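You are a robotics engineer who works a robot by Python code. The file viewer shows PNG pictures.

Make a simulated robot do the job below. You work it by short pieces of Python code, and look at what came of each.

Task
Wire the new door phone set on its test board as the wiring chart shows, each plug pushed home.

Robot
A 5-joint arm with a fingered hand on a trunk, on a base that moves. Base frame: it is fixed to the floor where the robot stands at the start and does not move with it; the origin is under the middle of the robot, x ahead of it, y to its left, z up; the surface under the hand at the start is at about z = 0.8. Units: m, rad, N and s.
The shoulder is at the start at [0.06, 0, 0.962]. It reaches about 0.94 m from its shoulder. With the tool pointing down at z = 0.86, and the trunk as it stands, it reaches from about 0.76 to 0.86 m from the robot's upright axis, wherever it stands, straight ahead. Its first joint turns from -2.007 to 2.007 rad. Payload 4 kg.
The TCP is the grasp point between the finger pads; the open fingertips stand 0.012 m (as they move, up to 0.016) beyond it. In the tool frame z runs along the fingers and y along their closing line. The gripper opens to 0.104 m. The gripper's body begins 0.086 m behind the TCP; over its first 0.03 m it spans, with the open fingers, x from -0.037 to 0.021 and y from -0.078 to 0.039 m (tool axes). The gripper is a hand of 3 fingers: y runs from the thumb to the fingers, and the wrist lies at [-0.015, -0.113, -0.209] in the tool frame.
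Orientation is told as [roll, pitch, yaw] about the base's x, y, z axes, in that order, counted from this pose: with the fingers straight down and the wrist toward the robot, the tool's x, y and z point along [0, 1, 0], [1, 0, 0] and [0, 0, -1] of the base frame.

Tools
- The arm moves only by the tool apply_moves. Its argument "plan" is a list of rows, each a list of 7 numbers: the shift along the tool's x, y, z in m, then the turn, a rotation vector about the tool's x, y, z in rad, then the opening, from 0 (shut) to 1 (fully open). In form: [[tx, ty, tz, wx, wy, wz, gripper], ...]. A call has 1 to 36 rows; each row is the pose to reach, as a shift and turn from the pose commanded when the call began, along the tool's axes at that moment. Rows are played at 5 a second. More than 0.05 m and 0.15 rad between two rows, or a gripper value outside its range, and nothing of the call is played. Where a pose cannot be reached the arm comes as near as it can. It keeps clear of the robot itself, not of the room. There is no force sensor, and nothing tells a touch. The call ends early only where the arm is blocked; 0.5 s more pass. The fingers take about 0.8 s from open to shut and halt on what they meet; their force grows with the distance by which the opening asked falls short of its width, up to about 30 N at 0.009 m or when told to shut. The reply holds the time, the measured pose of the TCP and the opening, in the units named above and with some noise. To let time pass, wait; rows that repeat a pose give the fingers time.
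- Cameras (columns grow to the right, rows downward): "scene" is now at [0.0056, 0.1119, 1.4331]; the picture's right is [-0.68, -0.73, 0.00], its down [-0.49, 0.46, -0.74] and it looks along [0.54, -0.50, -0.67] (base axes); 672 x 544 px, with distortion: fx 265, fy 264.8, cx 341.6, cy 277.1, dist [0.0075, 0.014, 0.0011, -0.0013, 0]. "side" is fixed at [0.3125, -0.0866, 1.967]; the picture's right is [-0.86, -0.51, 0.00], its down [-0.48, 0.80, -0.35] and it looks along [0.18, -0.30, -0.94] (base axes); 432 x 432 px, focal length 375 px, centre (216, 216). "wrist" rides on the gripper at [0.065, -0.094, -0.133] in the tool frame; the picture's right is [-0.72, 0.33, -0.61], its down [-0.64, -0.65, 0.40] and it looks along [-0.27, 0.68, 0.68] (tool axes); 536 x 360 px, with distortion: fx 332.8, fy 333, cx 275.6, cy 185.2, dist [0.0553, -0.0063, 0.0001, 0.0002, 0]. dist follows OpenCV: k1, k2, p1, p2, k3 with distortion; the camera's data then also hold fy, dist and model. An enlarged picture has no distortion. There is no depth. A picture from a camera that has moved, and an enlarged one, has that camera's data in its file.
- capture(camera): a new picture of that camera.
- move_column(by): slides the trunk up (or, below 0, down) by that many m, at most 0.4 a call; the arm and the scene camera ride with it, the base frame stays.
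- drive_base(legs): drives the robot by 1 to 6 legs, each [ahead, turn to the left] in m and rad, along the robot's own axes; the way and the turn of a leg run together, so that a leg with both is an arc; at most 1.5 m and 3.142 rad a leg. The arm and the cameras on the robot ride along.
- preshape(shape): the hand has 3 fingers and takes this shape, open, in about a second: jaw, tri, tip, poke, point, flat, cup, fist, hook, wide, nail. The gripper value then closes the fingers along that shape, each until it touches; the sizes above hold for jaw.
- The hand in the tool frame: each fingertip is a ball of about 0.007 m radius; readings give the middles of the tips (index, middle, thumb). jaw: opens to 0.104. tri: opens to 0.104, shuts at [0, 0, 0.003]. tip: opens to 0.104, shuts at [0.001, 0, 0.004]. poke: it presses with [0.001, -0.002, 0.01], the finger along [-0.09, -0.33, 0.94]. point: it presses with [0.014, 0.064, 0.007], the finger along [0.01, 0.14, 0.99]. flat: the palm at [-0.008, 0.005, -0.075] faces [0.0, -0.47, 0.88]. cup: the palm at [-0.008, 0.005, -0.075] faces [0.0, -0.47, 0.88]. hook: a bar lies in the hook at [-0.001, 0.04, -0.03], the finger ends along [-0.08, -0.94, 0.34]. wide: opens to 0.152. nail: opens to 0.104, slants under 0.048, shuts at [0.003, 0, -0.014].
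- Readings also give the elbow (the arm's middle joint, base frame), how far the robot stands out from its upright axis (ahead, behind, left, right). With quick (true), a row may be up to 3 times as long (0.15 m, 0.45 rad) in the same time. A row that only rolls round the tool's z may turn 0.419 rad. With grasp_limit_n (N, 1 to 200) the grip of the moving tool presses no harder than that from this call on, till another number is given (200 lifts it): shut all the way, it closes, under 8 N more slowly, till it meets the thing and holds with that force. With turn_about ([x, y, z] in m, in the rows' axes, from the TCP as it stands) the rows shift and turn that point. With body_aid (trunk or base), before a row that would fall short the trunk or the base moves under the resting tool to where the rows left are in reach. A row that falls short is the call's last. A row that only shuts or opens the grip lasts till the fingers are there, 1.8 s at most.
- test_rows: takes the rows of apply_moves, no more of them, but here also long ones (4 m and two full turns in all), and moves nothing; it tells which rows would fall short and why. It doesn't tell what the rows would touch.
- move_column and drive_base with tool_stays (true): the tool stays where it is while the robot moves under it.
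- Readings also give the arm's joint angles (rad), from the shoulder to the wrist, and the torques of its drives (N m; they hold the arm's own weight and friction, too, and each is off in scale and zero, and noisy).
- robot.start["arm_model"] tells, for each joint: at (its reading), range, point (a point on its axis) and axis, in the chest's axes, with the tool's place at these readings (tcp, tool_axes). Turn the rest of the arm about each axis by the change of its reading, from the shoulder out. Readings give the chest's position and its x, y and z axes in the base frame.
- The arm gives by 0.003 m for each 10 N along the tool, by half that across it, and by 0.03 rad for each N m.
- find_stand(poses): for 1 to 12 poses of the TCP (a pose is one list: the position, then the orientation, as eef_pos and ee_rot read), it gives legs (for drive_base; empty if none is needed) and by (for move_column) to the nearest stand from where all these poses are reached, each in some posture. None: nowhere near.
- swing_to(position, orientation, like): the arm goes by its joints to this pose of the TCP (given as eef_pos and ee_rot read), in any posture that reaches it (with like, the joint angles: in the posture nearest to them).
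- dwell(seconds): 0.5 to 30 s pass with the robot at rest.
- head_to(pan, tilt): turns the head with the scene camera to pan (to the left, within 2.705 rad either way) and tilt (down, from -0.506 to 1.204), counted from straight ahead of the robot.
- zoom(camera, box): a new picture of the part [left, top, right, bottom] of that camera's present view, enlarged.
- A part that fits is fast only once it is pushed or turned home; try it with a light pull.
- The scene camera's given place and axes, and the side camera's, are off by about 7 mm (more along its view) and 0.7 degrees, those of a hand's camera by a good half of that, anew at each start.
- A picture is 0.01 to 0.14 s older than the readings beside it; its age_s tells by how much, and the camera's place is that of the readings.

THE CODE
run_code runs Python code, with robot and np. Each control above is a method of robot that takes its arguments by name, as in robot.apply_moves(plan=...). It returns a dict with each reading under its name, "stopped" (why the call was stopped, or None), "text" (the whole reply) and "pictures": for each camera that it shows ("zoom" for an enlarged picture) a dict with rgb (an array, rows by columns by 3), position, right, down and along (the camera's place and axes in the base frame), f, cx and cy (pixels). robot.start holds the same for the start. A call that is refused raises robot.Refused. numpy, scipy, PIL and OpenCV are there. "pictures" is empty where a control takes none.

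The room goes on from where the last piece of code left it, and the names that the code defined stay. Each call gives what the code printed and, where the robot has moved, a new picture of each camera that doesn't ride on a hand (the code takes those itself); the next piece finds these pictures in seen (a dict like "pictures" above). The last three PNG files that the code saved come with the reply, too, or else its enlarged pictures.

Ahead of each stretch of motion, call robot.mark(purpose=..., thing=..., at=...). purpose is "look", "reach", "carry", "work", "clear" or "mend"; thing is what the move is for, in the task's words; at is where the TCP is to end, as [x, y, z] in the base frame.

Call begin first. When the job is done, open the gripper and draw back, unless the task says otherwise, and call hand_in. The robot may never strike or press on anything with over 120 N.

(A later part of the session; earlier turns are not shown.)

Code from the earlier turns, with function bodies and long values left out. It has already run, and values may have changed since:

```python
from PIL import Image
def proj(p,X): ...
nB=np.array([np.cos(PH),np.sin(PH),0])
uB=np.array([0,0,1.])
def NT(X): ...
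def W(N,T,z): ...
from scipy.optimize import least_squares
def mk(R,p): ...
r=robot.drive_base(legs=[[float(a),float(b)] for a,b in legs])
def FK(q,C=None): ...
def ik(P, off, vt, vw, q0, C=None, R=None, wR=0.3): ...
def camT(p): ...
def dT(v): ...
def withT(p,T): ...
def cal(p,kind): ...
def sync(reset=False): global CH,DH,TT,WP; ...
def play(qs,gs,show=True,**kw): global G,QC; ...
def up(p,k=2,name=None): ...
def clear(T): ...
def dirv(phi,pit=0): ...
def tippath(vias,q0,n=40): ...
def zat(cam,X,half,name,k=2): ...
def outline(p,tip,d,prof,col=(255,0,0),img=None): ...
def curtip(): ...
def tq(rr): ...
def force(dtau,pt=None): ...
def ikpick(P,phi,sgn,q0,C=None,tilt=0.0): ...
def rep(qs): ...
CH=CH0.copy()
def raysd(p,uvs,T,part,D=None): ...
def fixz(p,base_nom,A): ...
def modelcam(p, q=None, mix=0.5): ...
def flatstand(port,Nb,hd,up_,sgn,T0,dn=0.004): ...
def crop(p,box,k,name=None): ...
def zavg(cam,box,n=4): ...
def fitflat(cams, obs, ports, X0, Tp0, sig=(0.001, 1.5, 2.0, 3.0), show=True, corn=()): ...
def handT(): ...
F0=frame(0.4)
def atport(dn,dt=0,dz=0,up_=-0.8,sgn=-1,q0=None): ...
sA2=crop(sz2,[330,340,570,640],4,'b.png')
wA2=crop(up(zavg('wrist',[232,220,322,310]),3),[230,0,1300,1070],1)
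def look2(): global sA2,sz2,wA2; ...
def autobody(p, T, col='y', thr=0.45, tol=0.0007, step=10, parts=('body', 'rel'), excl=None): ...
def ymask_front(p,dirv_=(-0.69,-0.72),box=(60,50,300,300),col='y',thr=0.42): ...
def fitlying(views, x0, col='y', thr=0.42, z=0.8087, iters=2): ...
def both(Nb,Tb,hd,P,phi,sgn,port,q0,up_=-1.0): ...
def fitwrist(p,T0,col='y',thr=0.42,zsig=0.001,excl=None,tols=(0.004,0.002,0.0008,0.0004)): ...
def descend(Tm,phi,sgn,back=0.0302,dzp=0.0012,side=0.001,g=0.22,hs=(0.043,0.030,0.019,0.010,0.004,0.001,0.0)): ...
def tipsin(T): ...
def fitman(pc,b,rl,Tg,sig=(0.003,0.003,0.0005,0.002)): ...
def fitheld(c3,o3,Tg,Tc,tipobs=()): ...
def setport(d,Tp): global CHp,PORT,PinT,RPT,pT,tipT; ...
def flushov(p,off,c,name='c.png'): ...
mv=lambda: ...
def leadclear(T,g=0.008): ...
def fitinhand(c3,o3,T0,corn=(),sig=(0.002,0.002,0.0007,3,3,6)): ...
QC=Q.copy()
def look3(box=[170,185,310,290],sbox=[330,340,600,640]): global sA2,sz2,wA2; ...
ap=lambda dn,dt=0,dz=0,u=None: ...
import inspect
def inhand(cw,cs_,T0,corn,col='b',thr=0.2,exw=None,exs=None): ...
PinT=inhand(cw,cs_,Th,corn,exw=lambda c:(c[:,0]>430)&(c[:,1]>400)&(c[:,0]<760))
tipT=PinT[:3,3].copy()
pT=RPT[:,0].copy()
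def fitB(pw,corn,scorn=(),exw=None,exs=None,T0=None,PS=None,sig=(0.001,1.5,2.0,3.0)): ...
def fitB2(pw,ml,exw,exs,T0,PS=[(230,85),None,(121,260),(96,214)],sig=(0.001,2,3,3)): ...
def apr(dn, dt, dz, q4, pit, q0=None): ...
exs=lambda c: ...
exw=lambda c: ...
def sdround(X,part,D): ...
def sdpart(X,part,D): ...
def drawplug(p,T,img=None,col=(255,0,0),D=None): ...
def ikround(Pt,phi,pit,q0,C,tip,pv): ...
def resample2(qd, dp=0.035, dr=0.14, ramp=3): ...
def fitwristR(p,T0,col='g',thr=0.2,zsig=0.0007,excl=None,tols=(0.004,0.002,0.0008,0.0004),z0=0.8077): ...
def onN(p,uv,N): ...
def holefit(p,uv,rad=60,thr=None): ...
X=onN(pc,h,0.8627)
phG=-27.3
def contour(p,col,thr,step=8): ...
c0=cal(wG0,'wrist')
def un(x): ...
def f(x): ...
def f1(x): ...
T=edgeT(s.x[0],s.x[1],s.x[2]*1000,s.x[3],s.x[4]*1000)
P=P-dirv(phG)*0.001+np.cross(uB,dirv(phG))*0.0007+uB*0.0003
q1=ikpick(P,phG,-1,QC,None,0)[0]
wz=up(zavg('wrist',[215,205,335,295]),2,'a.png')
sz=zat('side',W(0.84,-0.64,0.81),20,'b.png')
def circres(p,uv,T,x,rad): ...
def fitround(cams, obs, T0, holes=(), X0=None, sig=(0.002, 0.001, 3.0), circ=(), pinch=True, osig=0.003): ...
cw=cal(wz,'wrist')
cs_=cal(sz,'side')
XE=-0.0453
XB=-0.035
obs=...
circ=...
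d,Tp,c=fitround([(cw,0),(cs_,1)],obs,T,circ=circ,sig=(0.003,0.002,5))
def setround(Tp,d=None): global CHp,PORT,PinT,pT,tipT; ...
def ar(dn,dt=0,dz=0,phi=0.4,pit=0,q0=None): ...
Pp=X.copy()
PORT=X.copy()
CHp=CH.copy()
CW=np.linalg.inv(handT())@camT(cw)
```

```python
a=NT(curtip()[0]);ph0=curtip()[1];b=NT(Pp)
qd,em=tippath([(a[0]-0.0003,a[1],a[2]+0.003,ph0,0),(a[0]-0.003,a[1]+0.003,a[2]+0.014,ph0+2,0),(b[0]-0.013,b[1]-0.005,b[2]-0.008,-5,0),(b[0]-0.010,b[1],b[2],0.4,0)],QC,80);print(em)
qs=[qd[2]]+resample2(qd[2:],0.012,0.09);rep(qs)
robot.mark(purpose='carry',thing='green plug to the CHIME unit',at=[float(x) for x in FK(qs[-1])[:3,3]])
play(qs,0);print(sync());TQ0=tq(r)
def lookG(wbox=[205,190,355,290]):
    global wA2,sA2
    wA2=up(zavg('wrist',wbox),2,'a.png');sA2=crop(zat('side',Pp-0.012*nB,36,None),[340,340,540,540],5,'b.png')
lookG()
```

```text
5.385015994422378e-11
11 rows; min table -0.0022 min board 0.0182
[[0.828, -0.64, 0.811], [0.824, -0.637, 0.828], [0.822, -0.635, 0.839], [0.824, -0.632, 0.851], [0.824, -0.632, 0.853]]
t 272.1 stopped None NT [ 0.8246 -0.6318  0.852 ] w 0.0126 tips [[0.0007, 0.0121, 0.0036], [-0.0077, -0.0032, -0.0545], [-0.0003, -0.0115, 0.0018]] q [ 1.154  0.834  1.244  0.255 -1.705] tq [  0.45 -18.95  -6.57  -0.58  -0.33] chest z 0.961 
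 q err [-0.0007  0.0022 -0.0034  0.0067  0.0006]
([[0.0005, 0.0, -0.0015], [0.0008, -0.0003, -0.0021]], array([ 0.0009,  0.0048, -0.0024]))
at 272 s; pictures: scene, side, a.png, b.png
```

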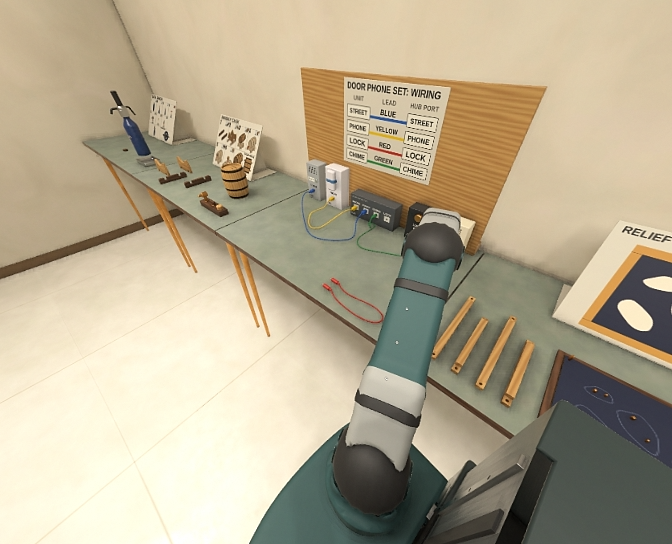

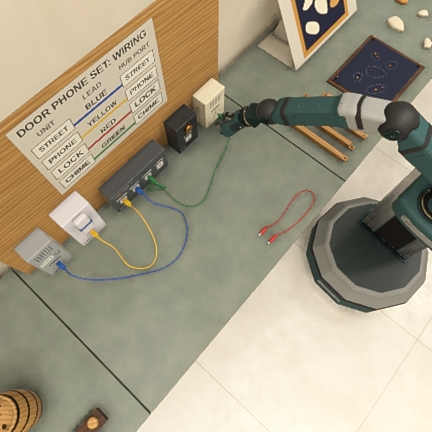

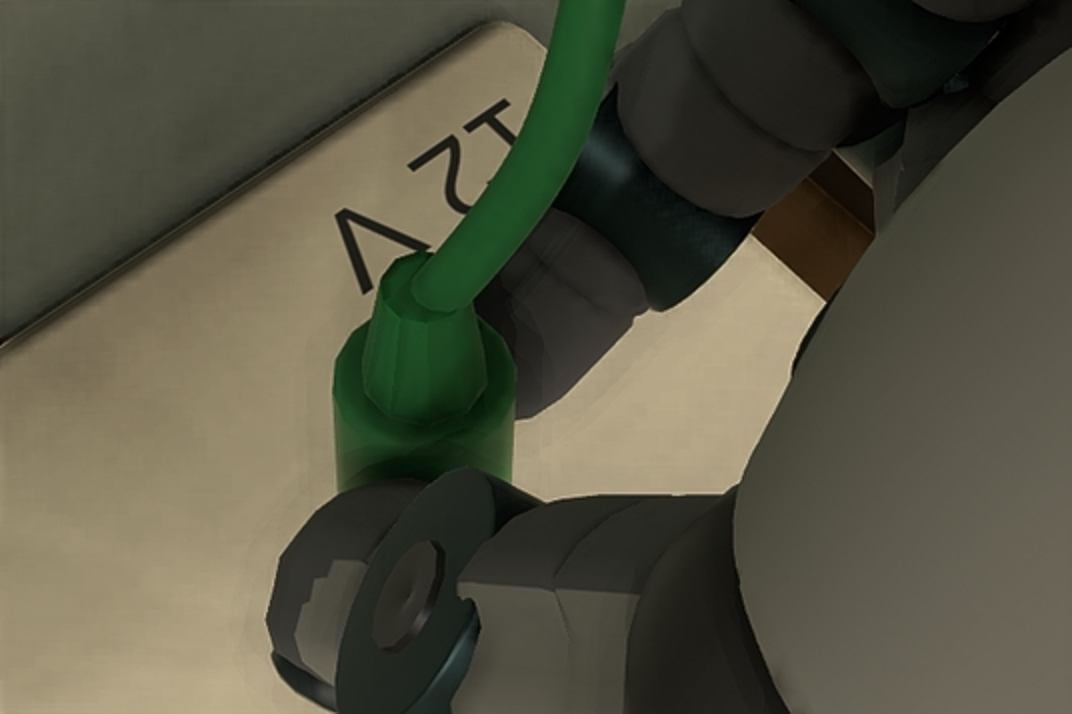

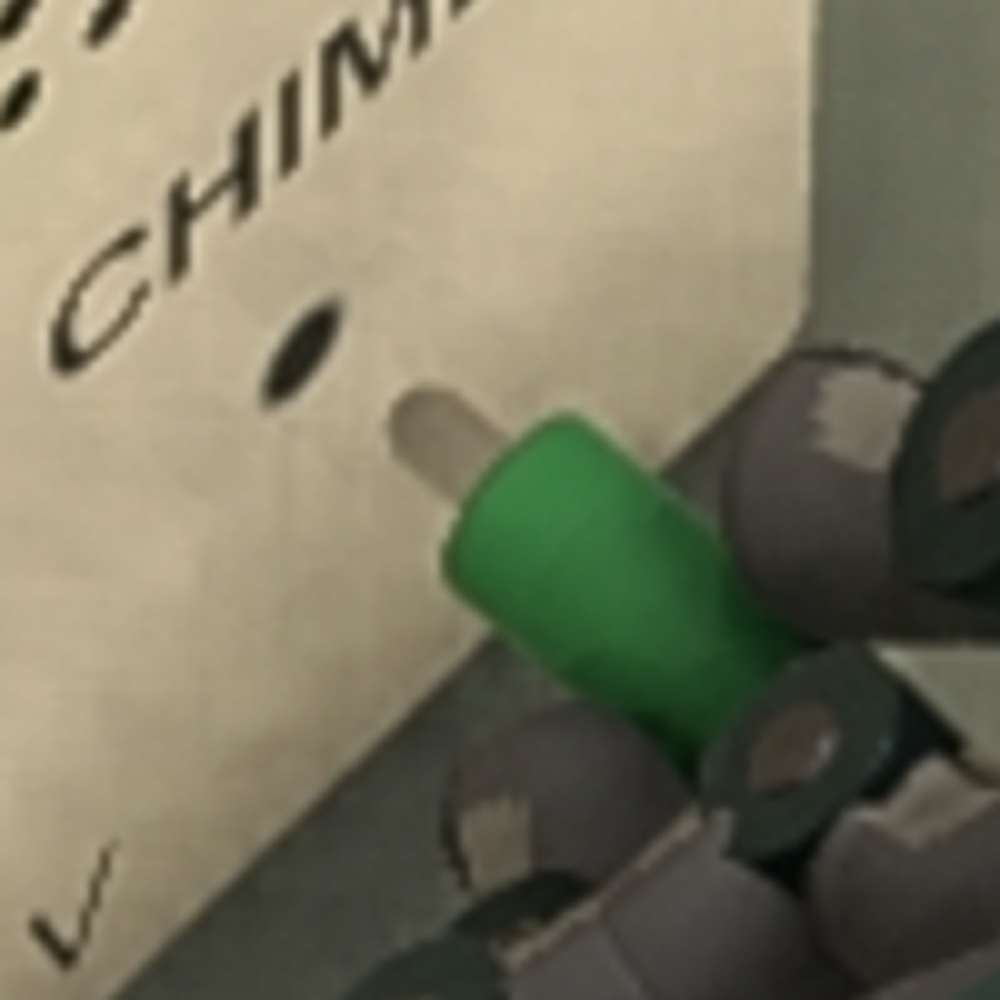

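```python
src=inspect.getsource(fitround).replace("for i,uv,sg in holes: e.append((proj(cs[i],c)-uv)","for i,uv,sg,of in holes: e.append((proj(cs[i],c+of)-uv)")
exec(src)
def onface(p,uv,X0):
    o=p['position'];d=p['along']+p['right']*(uv[0]-p['cx'])/p['f']+p['down']*(uv[1]-p['cy'])/p['f'];return o+d*((X0-o)@F0[:,0])/(d@F0[:,0])
oV=[onface(c0,uv,X)-X for uv in ((525.5,84.5),(601,145))];print([NT(o) for o in oV]);Z3=np.zeros(3)
hs,axs=holefit(sA2,(302,354),80);print(hs,axs)
cw=cal(wA2,'wrist');cs_=cal(sA2,'side')
obs=[(0,'all',[(333,385),(335,360),(348,337),(334,430),(337,485),(498,333),(513,355),(517,378),(514,430),(512,480),(379,289),(384,272),(398,258),(418,251),(371,318),(476,315)],1.5e-4),
(1,'pin',[(388,425),(397,398),(425,384),(455,393),(490,422),(402,464),(440,495)],2.5e-4),(1,'body',[(441,565),(462,508),(510,442),(565,410),(600,428),(660,480),(715,530),(465,598),(540,660),(590,700)],3e-4)]
circ=[(0,[(383,305),(402,317),(433,322),(460,313)],XE,0.0029,2e-4),(0,[(363,383),(390,415),(425,423),(465,412),(486,385)],XB,0.0044,2e-4)]
holes=[(0,(340,209.5),2e-4,oV[0]),(0,(366.5,291),2e-4,oV[1]),(1,hs,1.5e-4,Z3)]
d,Tp,c=fitround([(cw,0),(cs_,1)],obs,handT()@PinT,holes,Pp,circ=circ,sig=(0.002,0.0015,4))
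```

```text
[array([-0.0001,  0.0209, -0.0405]), array([-0.0001,  0.0175, -0.0317])]
[302.0875 353.2939] (36.07461166381836, 109.55699157714844)
rms 0.98 max 2.4 32 shift [ 1.5 -0.9 -0.5] [-4.2  0.9] cam off [3.  0.3] tip [ 0.8541 -0.634   0.8499] phi,pitch(up+) [-3.   2.5] +- [0.3 0.3]
port [ 0.8605 -0.6326  0.8506] port-tip mm [6.46 1.42 0.64] +- [0.21 0.18 0.26]
tip in plug frame mm (along, up, across) [-26.8   1.1 -10.9]
tip in plug frame mm (along, up, across) [-28.5   3.1  12.7]
at 272 s; pictures: a.png, b.png
```

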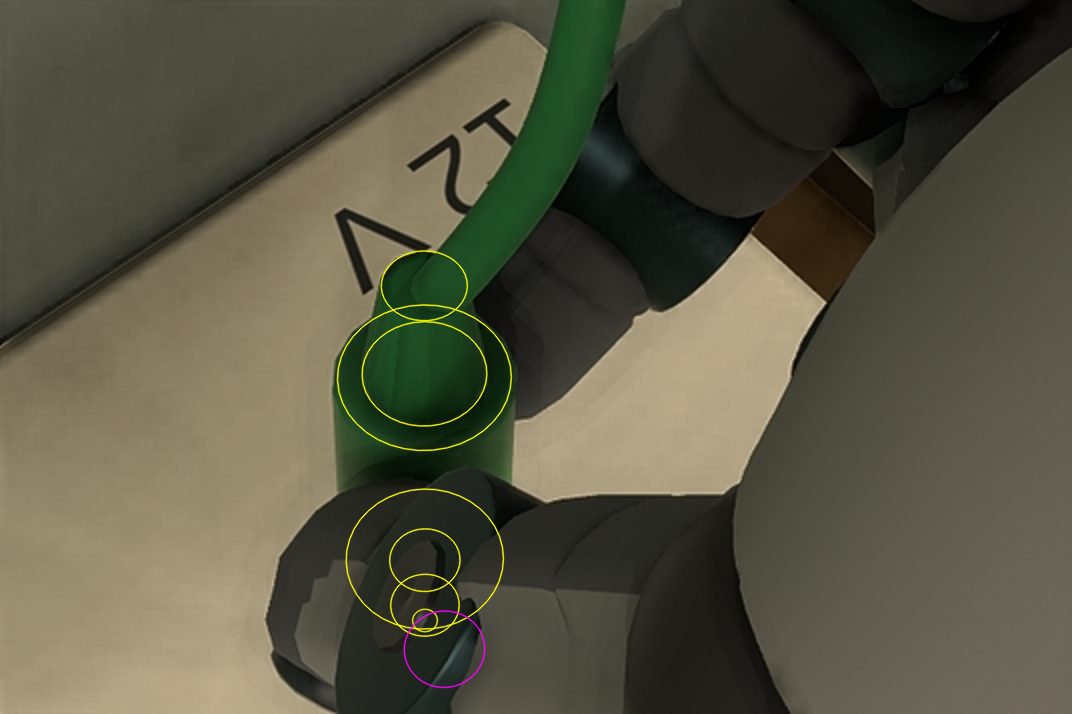

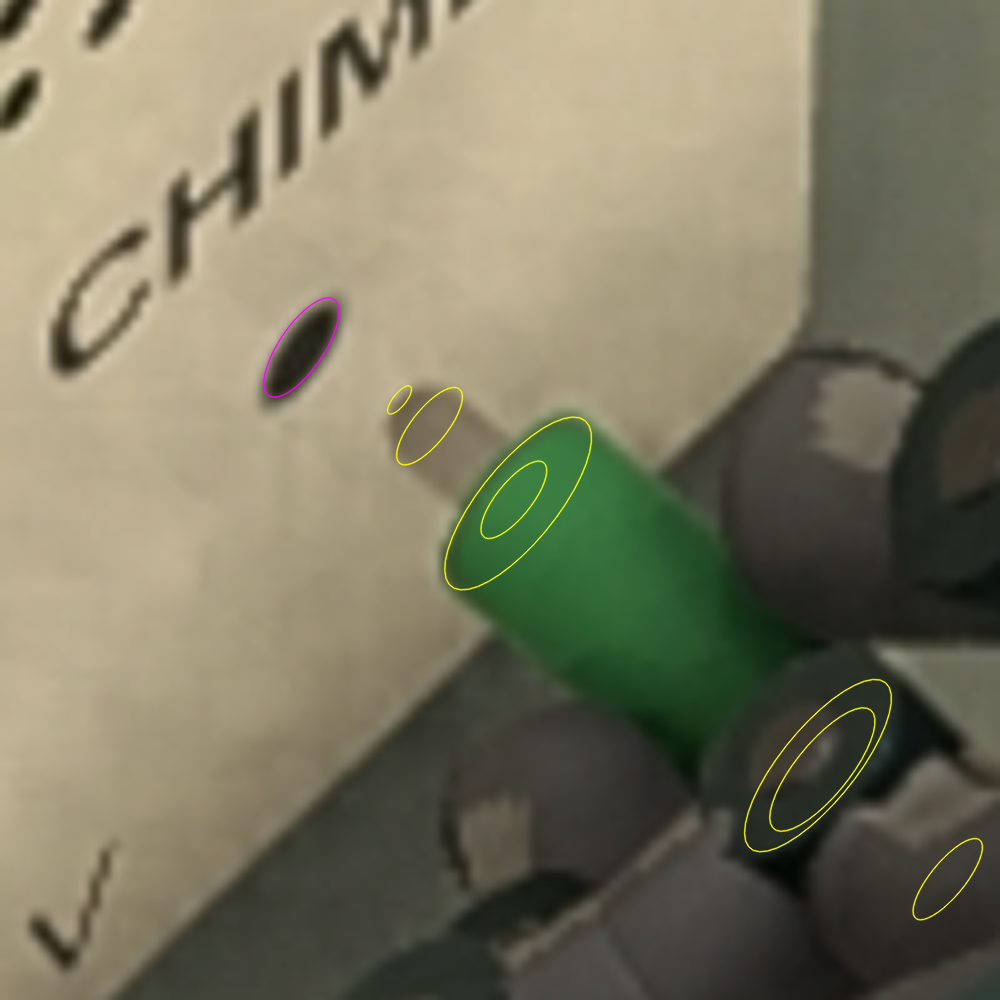

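```python
setround(Tp,d);Pc=c.copy()
qs=[ar(-0.0055,-0.0008,-0.0003,-1.5,1.5),ar(-0.0038,0,0,0,0.3),ar(-0.002)]
play(qs,0);print(sync());TQ0=tq(r)
lookG()
```

```text
t 273.3 stopped None NT [ 0.8285 -0.6305  0.8534] w 0.0126 tips [[0.0007, 0.0121, 0.0036], [-0.0077, -0.0032, -0.0545], [-0.0003, -0.0115, 0.0018]] q [ 1.154  0.867  1.154  0.379 -1.791] tq [ -0.72 -18.44  -6.59  -0.6   -0.25] chest z 0.961 
 q err [-0.0016  0.0038 -0.0044  0.0061 -0.0024]
([[0.0005, -0.0001, -0.0012], [0.0003, 0.0011, -0.0026]], array([-0.0026,  0.0035, -0.0016]))
at 273 s; pictures: scene, side, a.png, b.png
```

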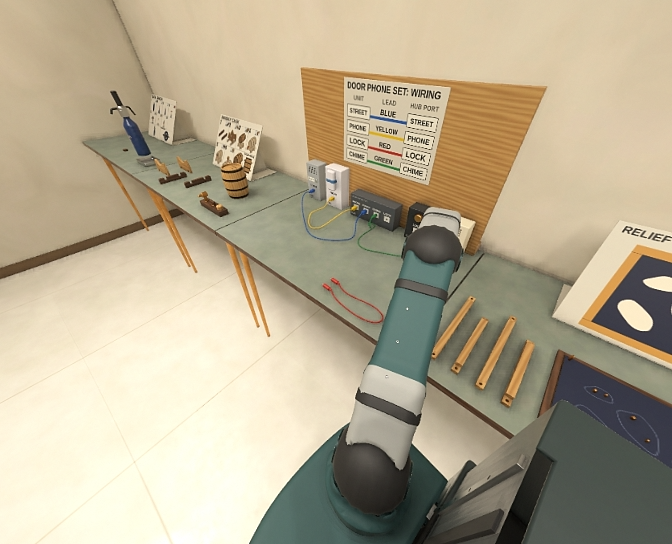

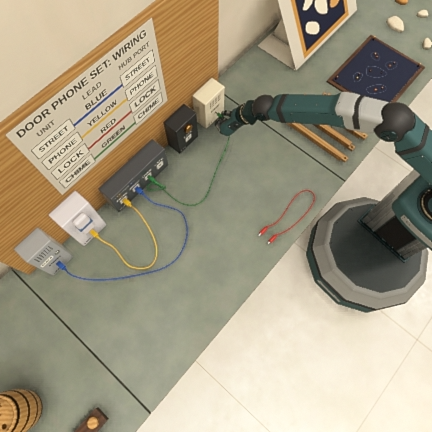

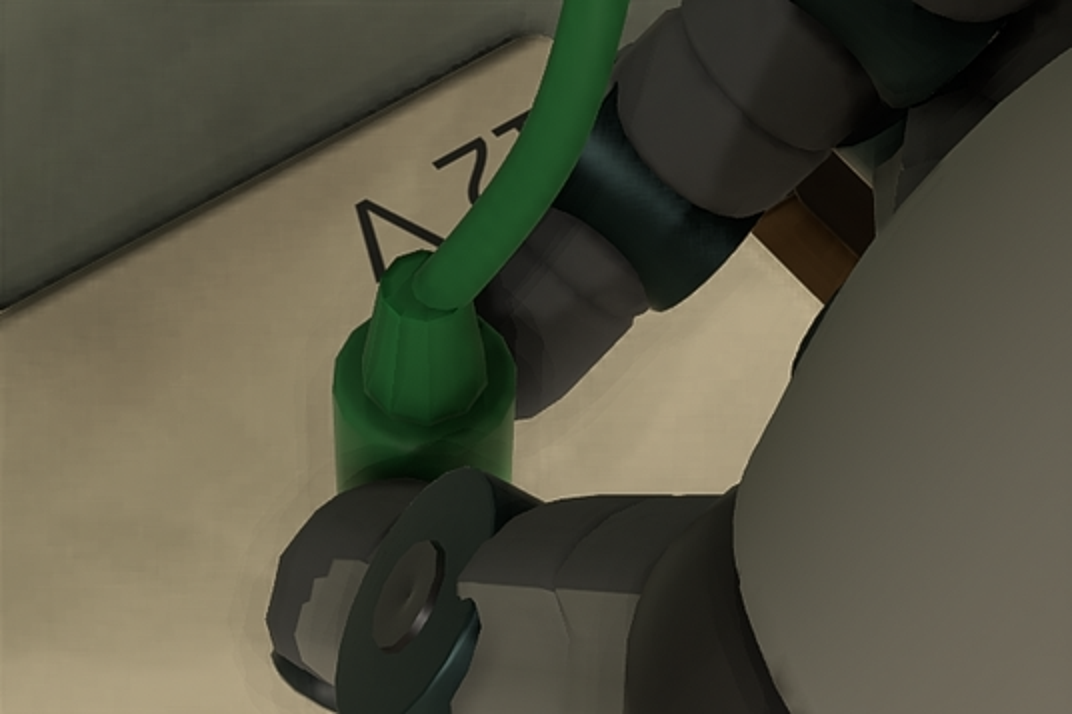

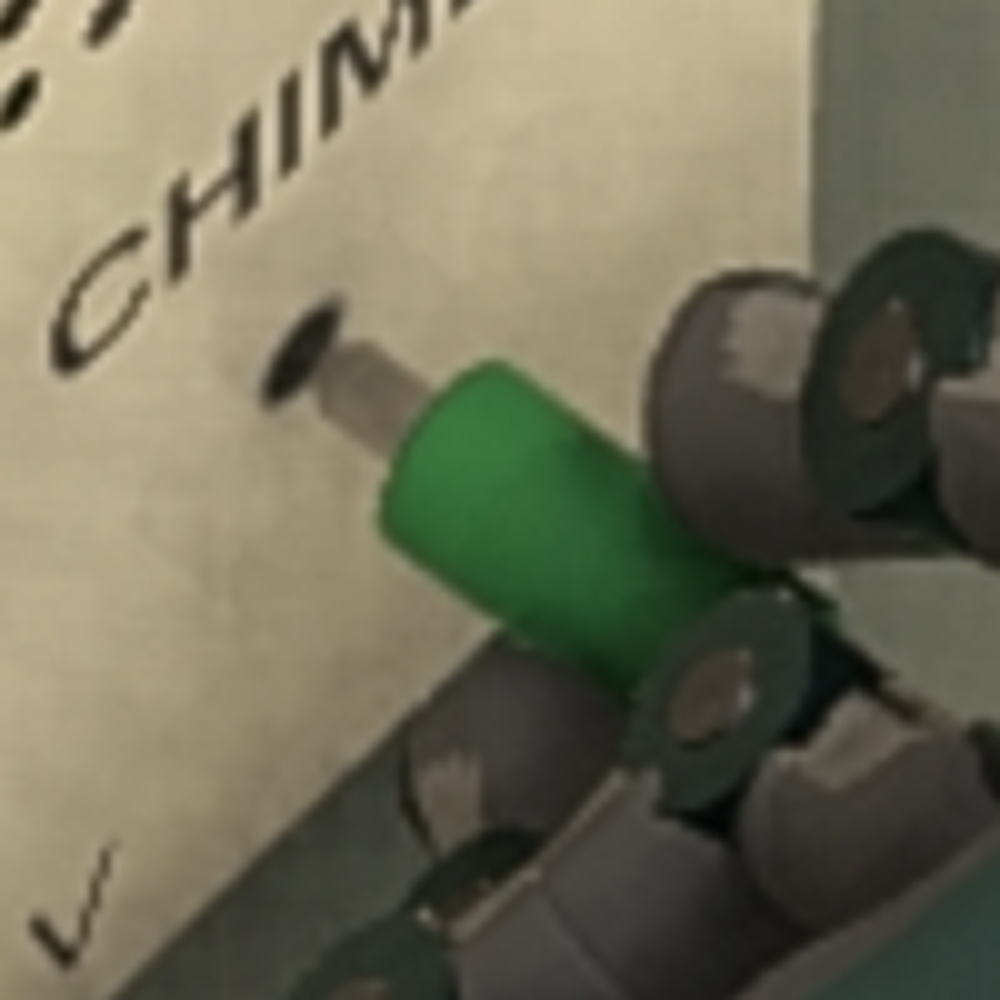

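```python
cw=cal(wA2,'wrist');cs_=cal(sA2,'side')
obs=[obs[0],(1,'pin',[(316,400),(358,341),(390,358),(420,381),(330,423),(370,450)],2.5e-4),(1,'body',[(378,515),(396,455),(440,392),(492,358),(530,378),(590,424),(640,460),(405,552),(460,592),(560,652)],3e-4)]
holes=[(0,(361,202.5),2e-4,oV[0]),(1,hs,1.5e-4,Z3)]
d,Tp,c=fitround([(cw,0),(cs_,1)],obs,handT()@PinT,holes,Pc,circ=circ,sig=(0.0005,0.0005,1))
```

```text
rms 1.08 max 3.8 31 shift [-0.  0. -0.] [0.1 0. ] cam off [3.4 0.3] tip [ 0.8585 -0.6327  0.851 ] phi,pitch(up+) [0.5 0.1] +- [0.4 0.3]
port [ 0.8599 -0.6324  0.8512] port-tip mm [1.45 0.27 0.2 ] +- [0.24 0.2  0.31]
tip in plug frame mm (along, up, across) [-26.8   1.1 -10.9]
tip in plug frame mm (along, up, across) [-28.5   3.1  12.6]
at 273 s; pictures: a.png, b.png
```

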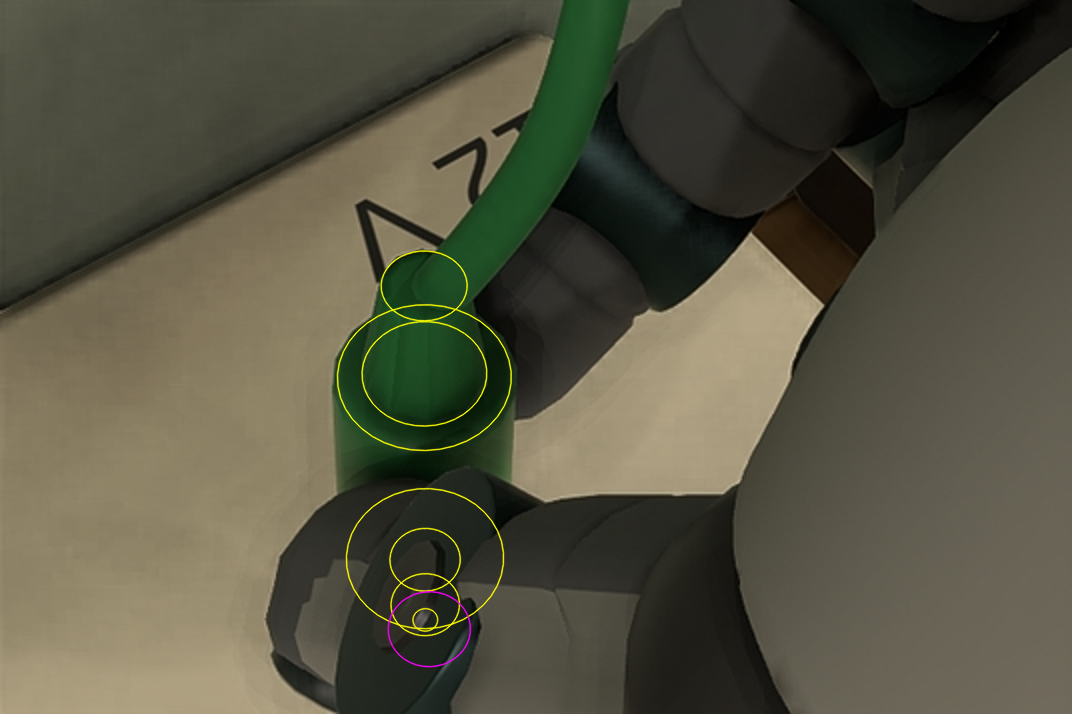

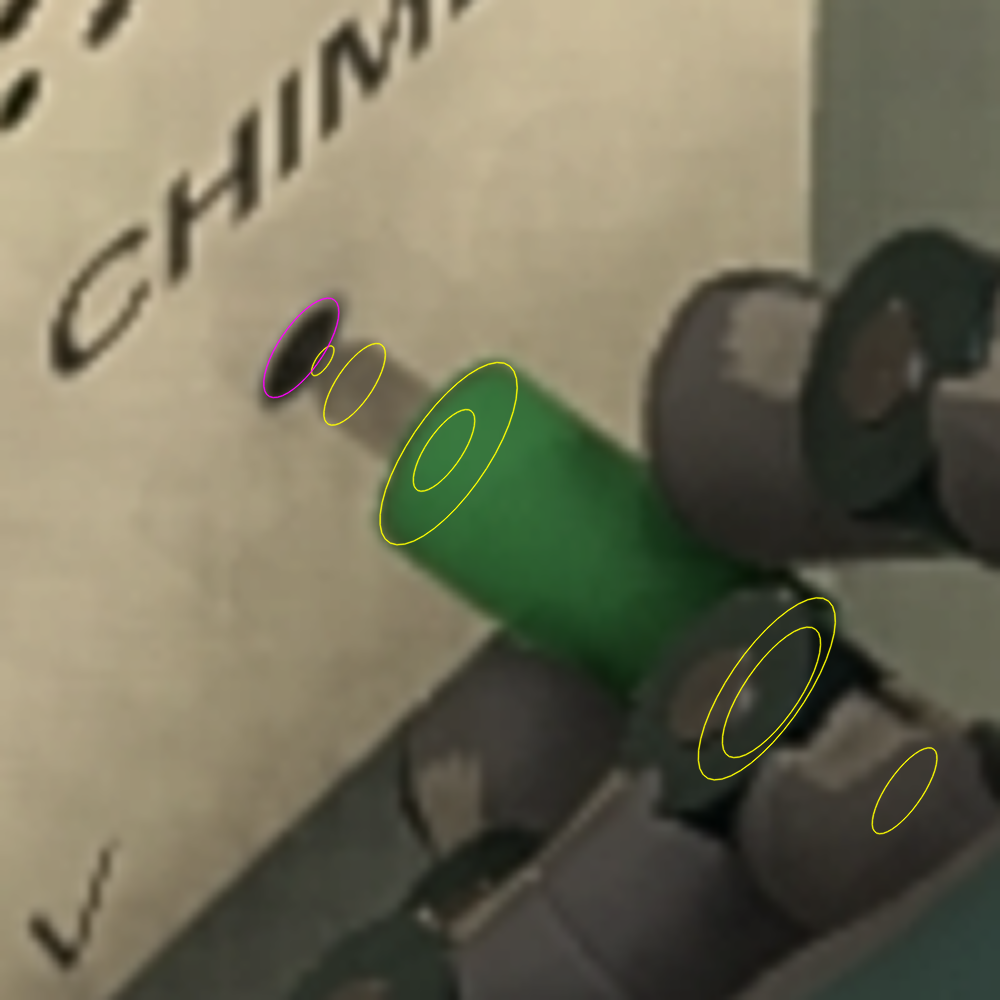

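```python
setround(Tp,d)
robot.mark(purpose='work',thing='green plug into the CHIME unit',at=[float(x) for x in FK(ar(0.0095))[:3,3]])
qs=[ar(x) for x in (-0.0005,0.001,0.0028,0.0046,0.0062)]
play(qs,0,grasp_limit_n=10);print(sync(),NT(force(tq(r)-TQ0)))
lookG()
```

```text
t 274.8 stopped None NT [ 0.8355 -0.633   0.8537] w 0.0135 tips [[0.0017, 0.0112, 0.0028], [-0.0085, -0.0026, -0.0577], [0.0008, -0.0124, 0.0017]] q [ 1.157  0.888  1.112  0.4   -1.792] tq [  0.1  -19.89  -7.34  -1.18  -0.34] chest z 0.961 
 q err [-0.0011 -0.0016  0.0034  0.0025 -0.0035]
([[-0.0009, 0.0001, -0.0005], [-0.0008, -0.0016, -0.0025]], array([-0.0025,  0.002 ,  0.0006])) [-1.8655  0.2751 -1.2552]
at 275 s; pictures: scene, side, a.png, b.png
```

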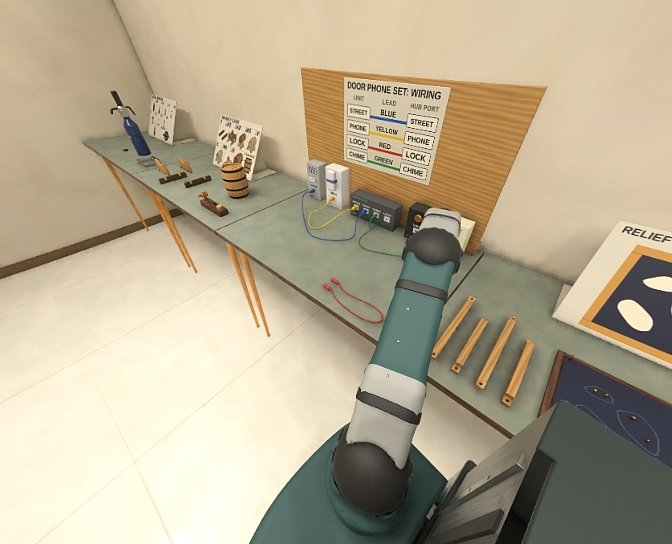

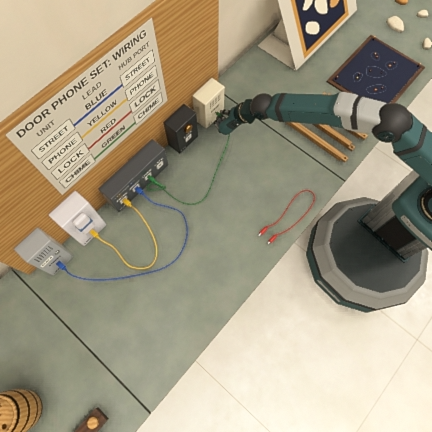

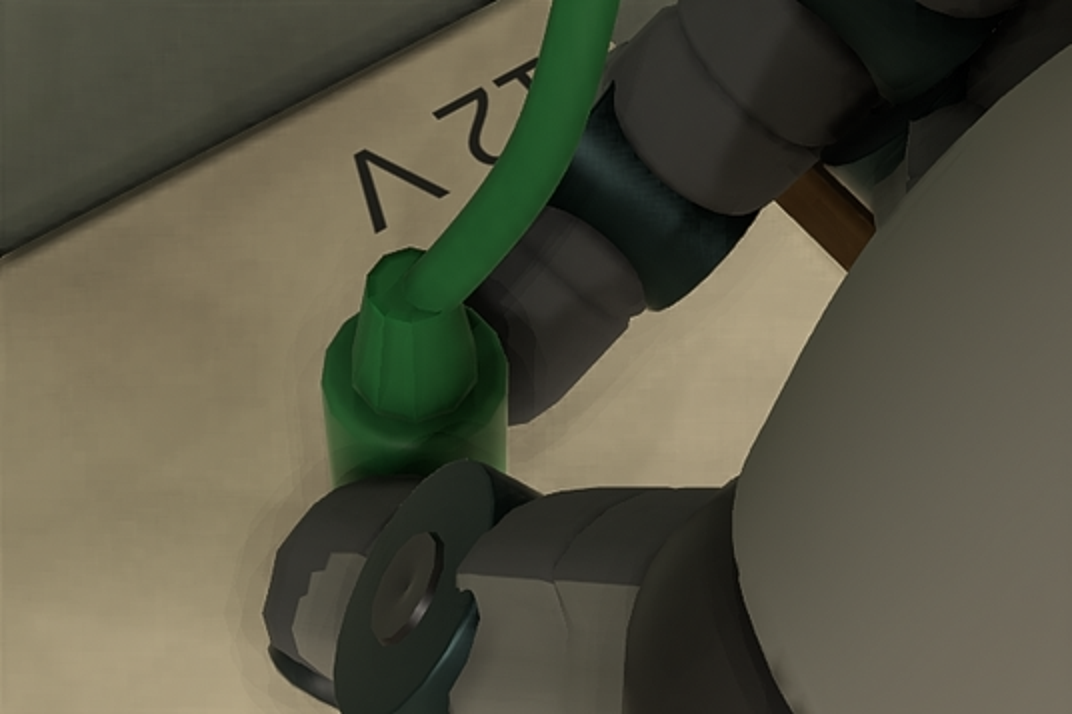

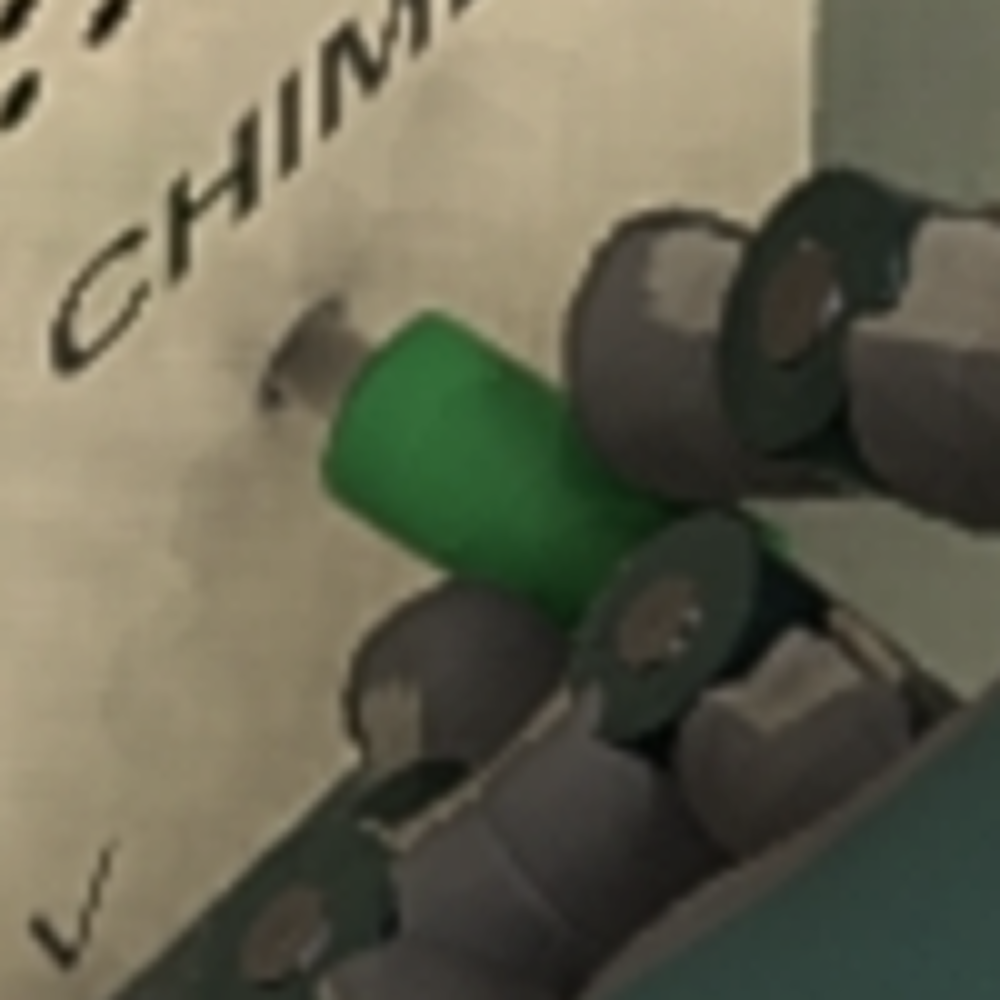

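```python
cw=cal(wA2,'wrist');cs_=cal(sA2,'side')
obs=[(0,'all',[(321,382),(326,352),(340,328),(325,430),(332,480),(486,322),(503,346),(509,375),(508,420),(507,465),(365,284),(372,266),(386,254),(412,247),(358,312),(465,306)],1.5e-4),
(1,'pin',[(352,325),(370,338),(300,402),(322,415)],3e-4),(1,'body',[(321,470),(336,410),(380,345),(432,310),(470,331),(520,366),(560,393),(345,503),(400,541),(440,567)],3e-4)]
circ=[(0,[(369,301),(388,316),(418,322),(445,314)],XE,0.0029,2e-4),(0,[(353,378),(378,408),(415,418),(453,407),(476,378)],XB,0.0044,2e-4)]
holes=[(0,(359,151),2e-4,oV[0]),(0,(380.5,230),2e-4,oV[1]),(1,hs,1.5e-4,Z3)]
d,Tp,c=fitround([(cw,0),(cs_,1)],obs,handT()@PinT,holes,c,circ=circ,sig=(0.001,0.001,3))
```

```text
rms 0.93 max 2.4 33 shift [-1.4 -0.4  0.3] [2.1 0.4] cam off [2.9 0.3] tip [ 0.8634 -0.6319  0.8513] phi,pitch(up+) [ 2.4 -0.8] +- [0.4 0.3]
port [ 0.8601 -0.6319  0.8514] port-tip mm [-3.29  0.06  0.19] +- [0.24 0.19 0.27]
tip in plug frame mm (along, up, across) [-26.3   1.2 -10.4]
tip in plug frame mm (along, up, across) [-28.4   2.8  13.1]
at 275 s; pictures: a.png, b.png
```

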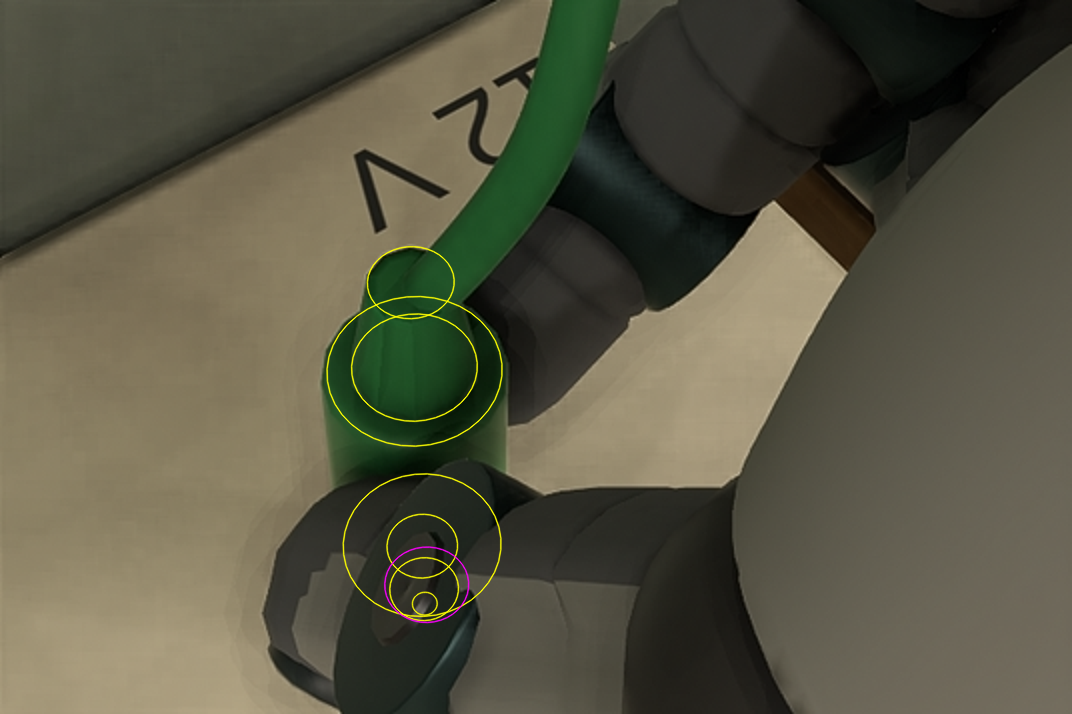

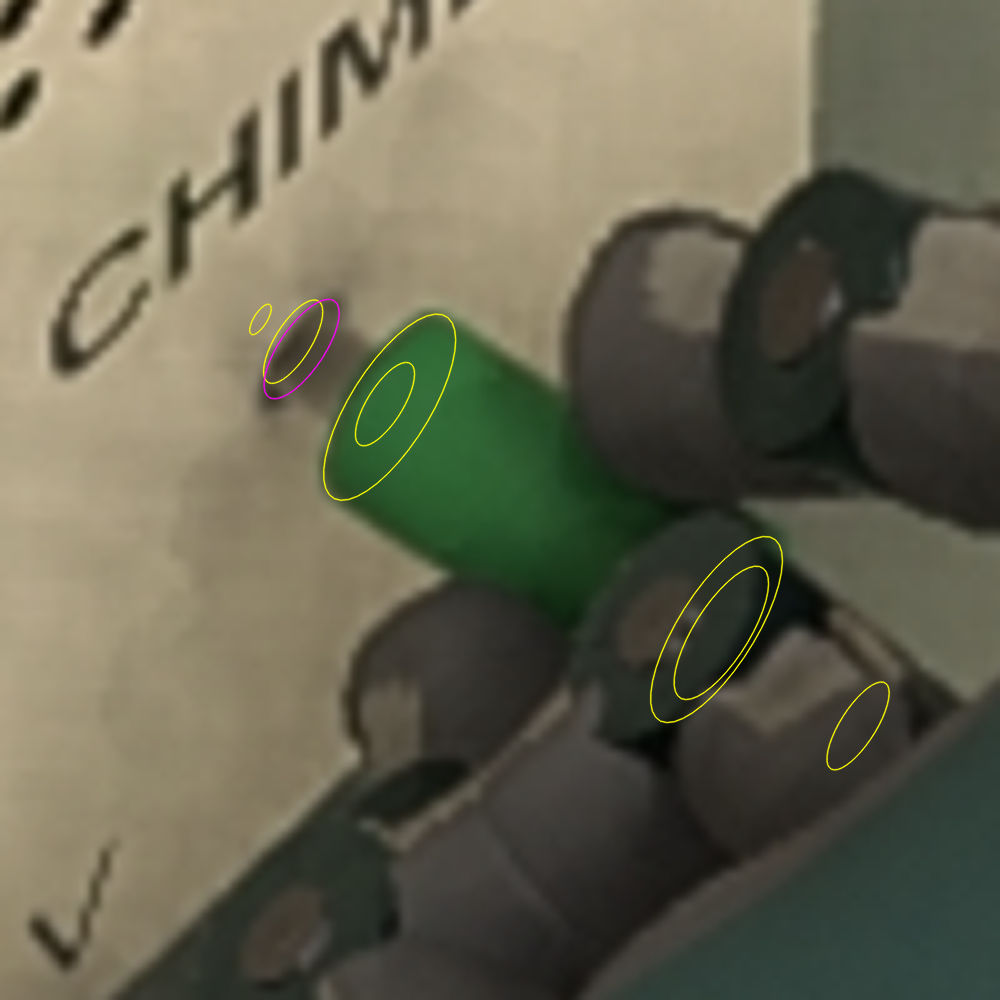

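```python
qs=[ar(*o) for o in ((0.007,0.0009,-0.0002),(0.0083,0.0015,-0.0003),(0.0097,0.0015,-0.0003),(0.011,0.0015,-0.0003))]
play(qs,0,grasp_limit_n=11);print(sync(),NT(force(tq(r)-TQ0)))
lookG()
```

```text
t 275.8 stopped None NT [ 0.8375 -0.6312  0.8531] w 0.0119 tips [[0.0017, 0.0112, 0.0028], [-0.0073, -0.0023, -0.0591], [0.0025, -0.0111, 0.0018]] q [ 1.157  0.902  1.089  0.412 -1.791] tq [  2.31 -20.04  -8.86  -1.9   -0.47] chest z 0.9615 
 q err [-0.0011 -0.0061  0.0139 -0.0004 -0.0025]
([[-0.0021, 0.0013, -0.0016], [-0.0035, -0.0008, -0.0028]], array([-0.003 ,  0.0052,  0.0012])) [-7.3698  0.7577 -1.1207]
at 276 s; pictures: scene, side, a.png, b.png
```

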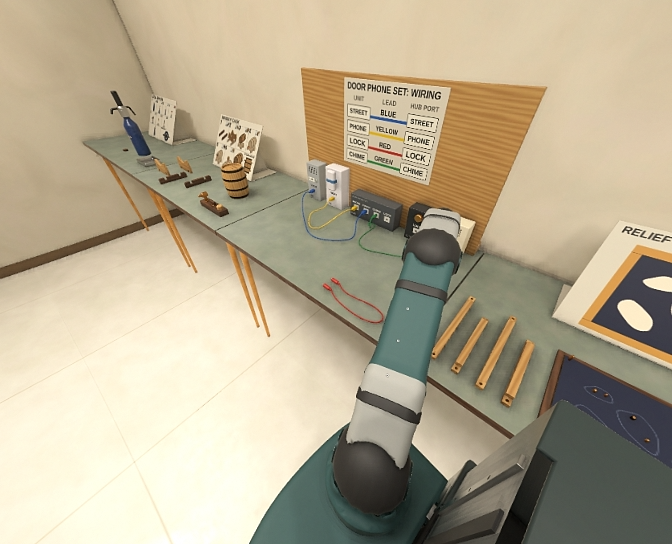

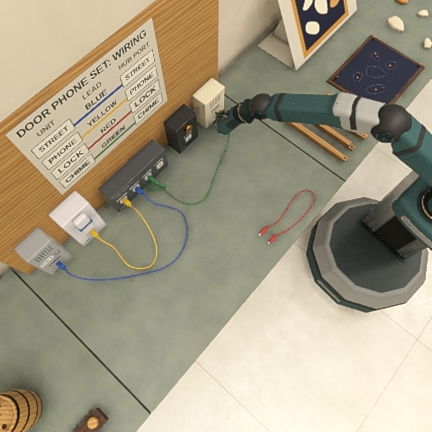

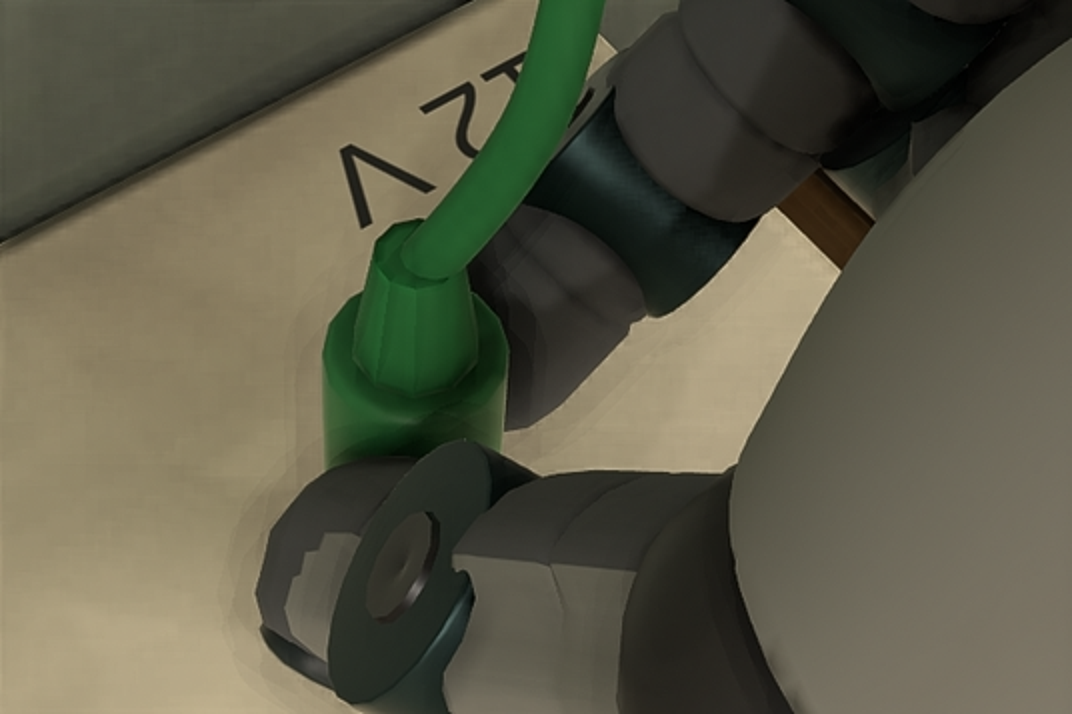

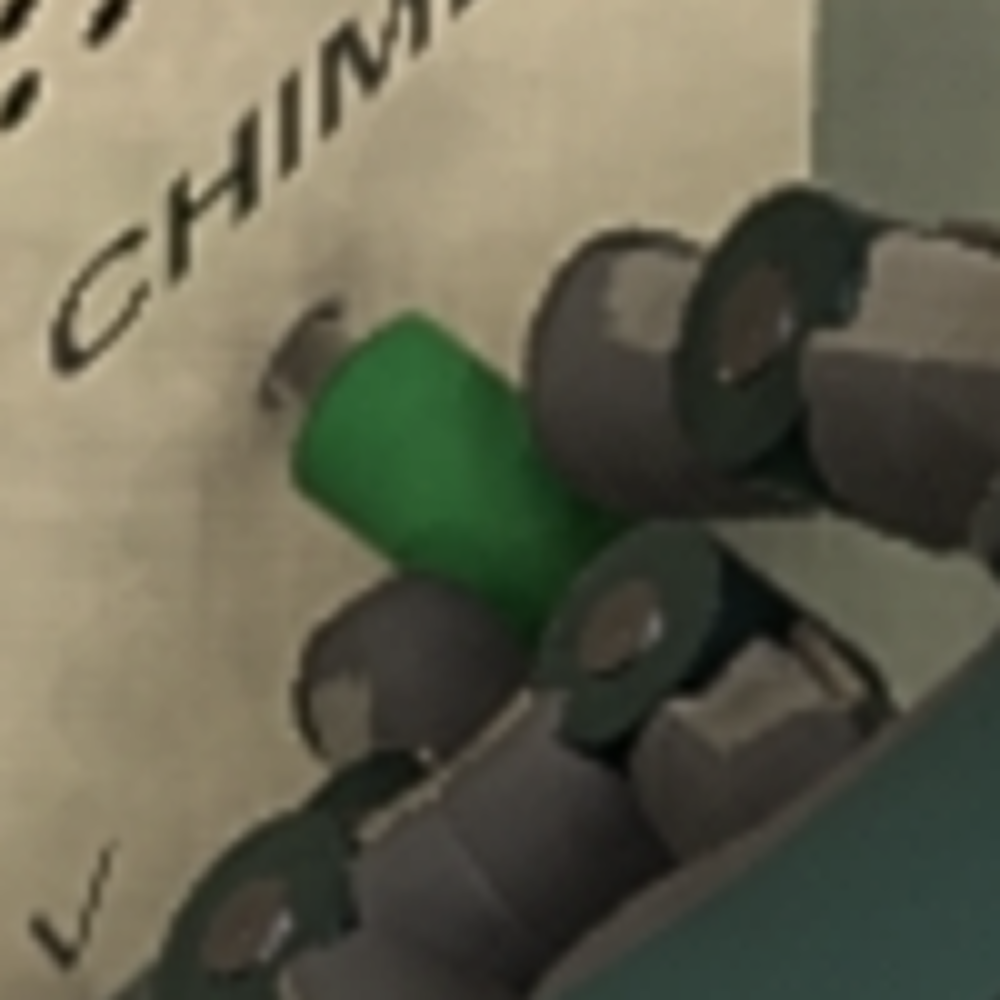

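```python
cw=cal(wA2,'wrist');cs_=cal(sA2,'side')
obs=[(0,'all',[(322,358),(328,326),(345,303),(323,410),(326,462),(488,304),(504,327),(510,355),(506,400),(502,450),(372,257),(378,238),(394,225),(420,219),(363,290),(469,280)],1.5e-4),
(1,'body',[(292,465),(308,410),(355,345),(412,310),(445,329),(490,366),(525,394),(315,503),(360,538),(400,567)],3e-4)]
circ=[(0,[(377,270),(394,283),(422,289),(447,281)],XE,0.0029,2e-4),(0,[(354,357),(378,387),(415,398),(455,387),(478,360)],XB,0.0044,2e-4)]
holes=[(0,(346,146.5),2e-4,oV[0]),(0,(366.5,225),2e-4,oV[1]),(1,hs,1.5e-4,Z3)]
d,Tp,c=fitround([(cw,0),(cs_,1)],obs,Tp@mk(np.eye(3),[0.0014,0,0]),holes,c,circ=circ,sig=(0.001,0.002,4))
```

```text
rms 0.81 max 1.8 40 shift [-0.2  0.1 -2.2] [-4.  -0.7] cam off [3.  0.7] tip [ 0.8644 -0.6317  0.8509] phi,pitch(up+) [-1.3  0.9] +- [0.4 0.3]
port [ 0.8599 -0.6317  0.8511] port-tip mm [-4.58 -0.01  0.24] +- [0.24 0.21 0.29]
tip in plug frame mm (along, up, across) [-24.8   1.2 -10.9]
tip in plug frame mm (along, up, across) [-26.2   1.4  11.4]
at 276 s; pictures: a.png, b.png
```

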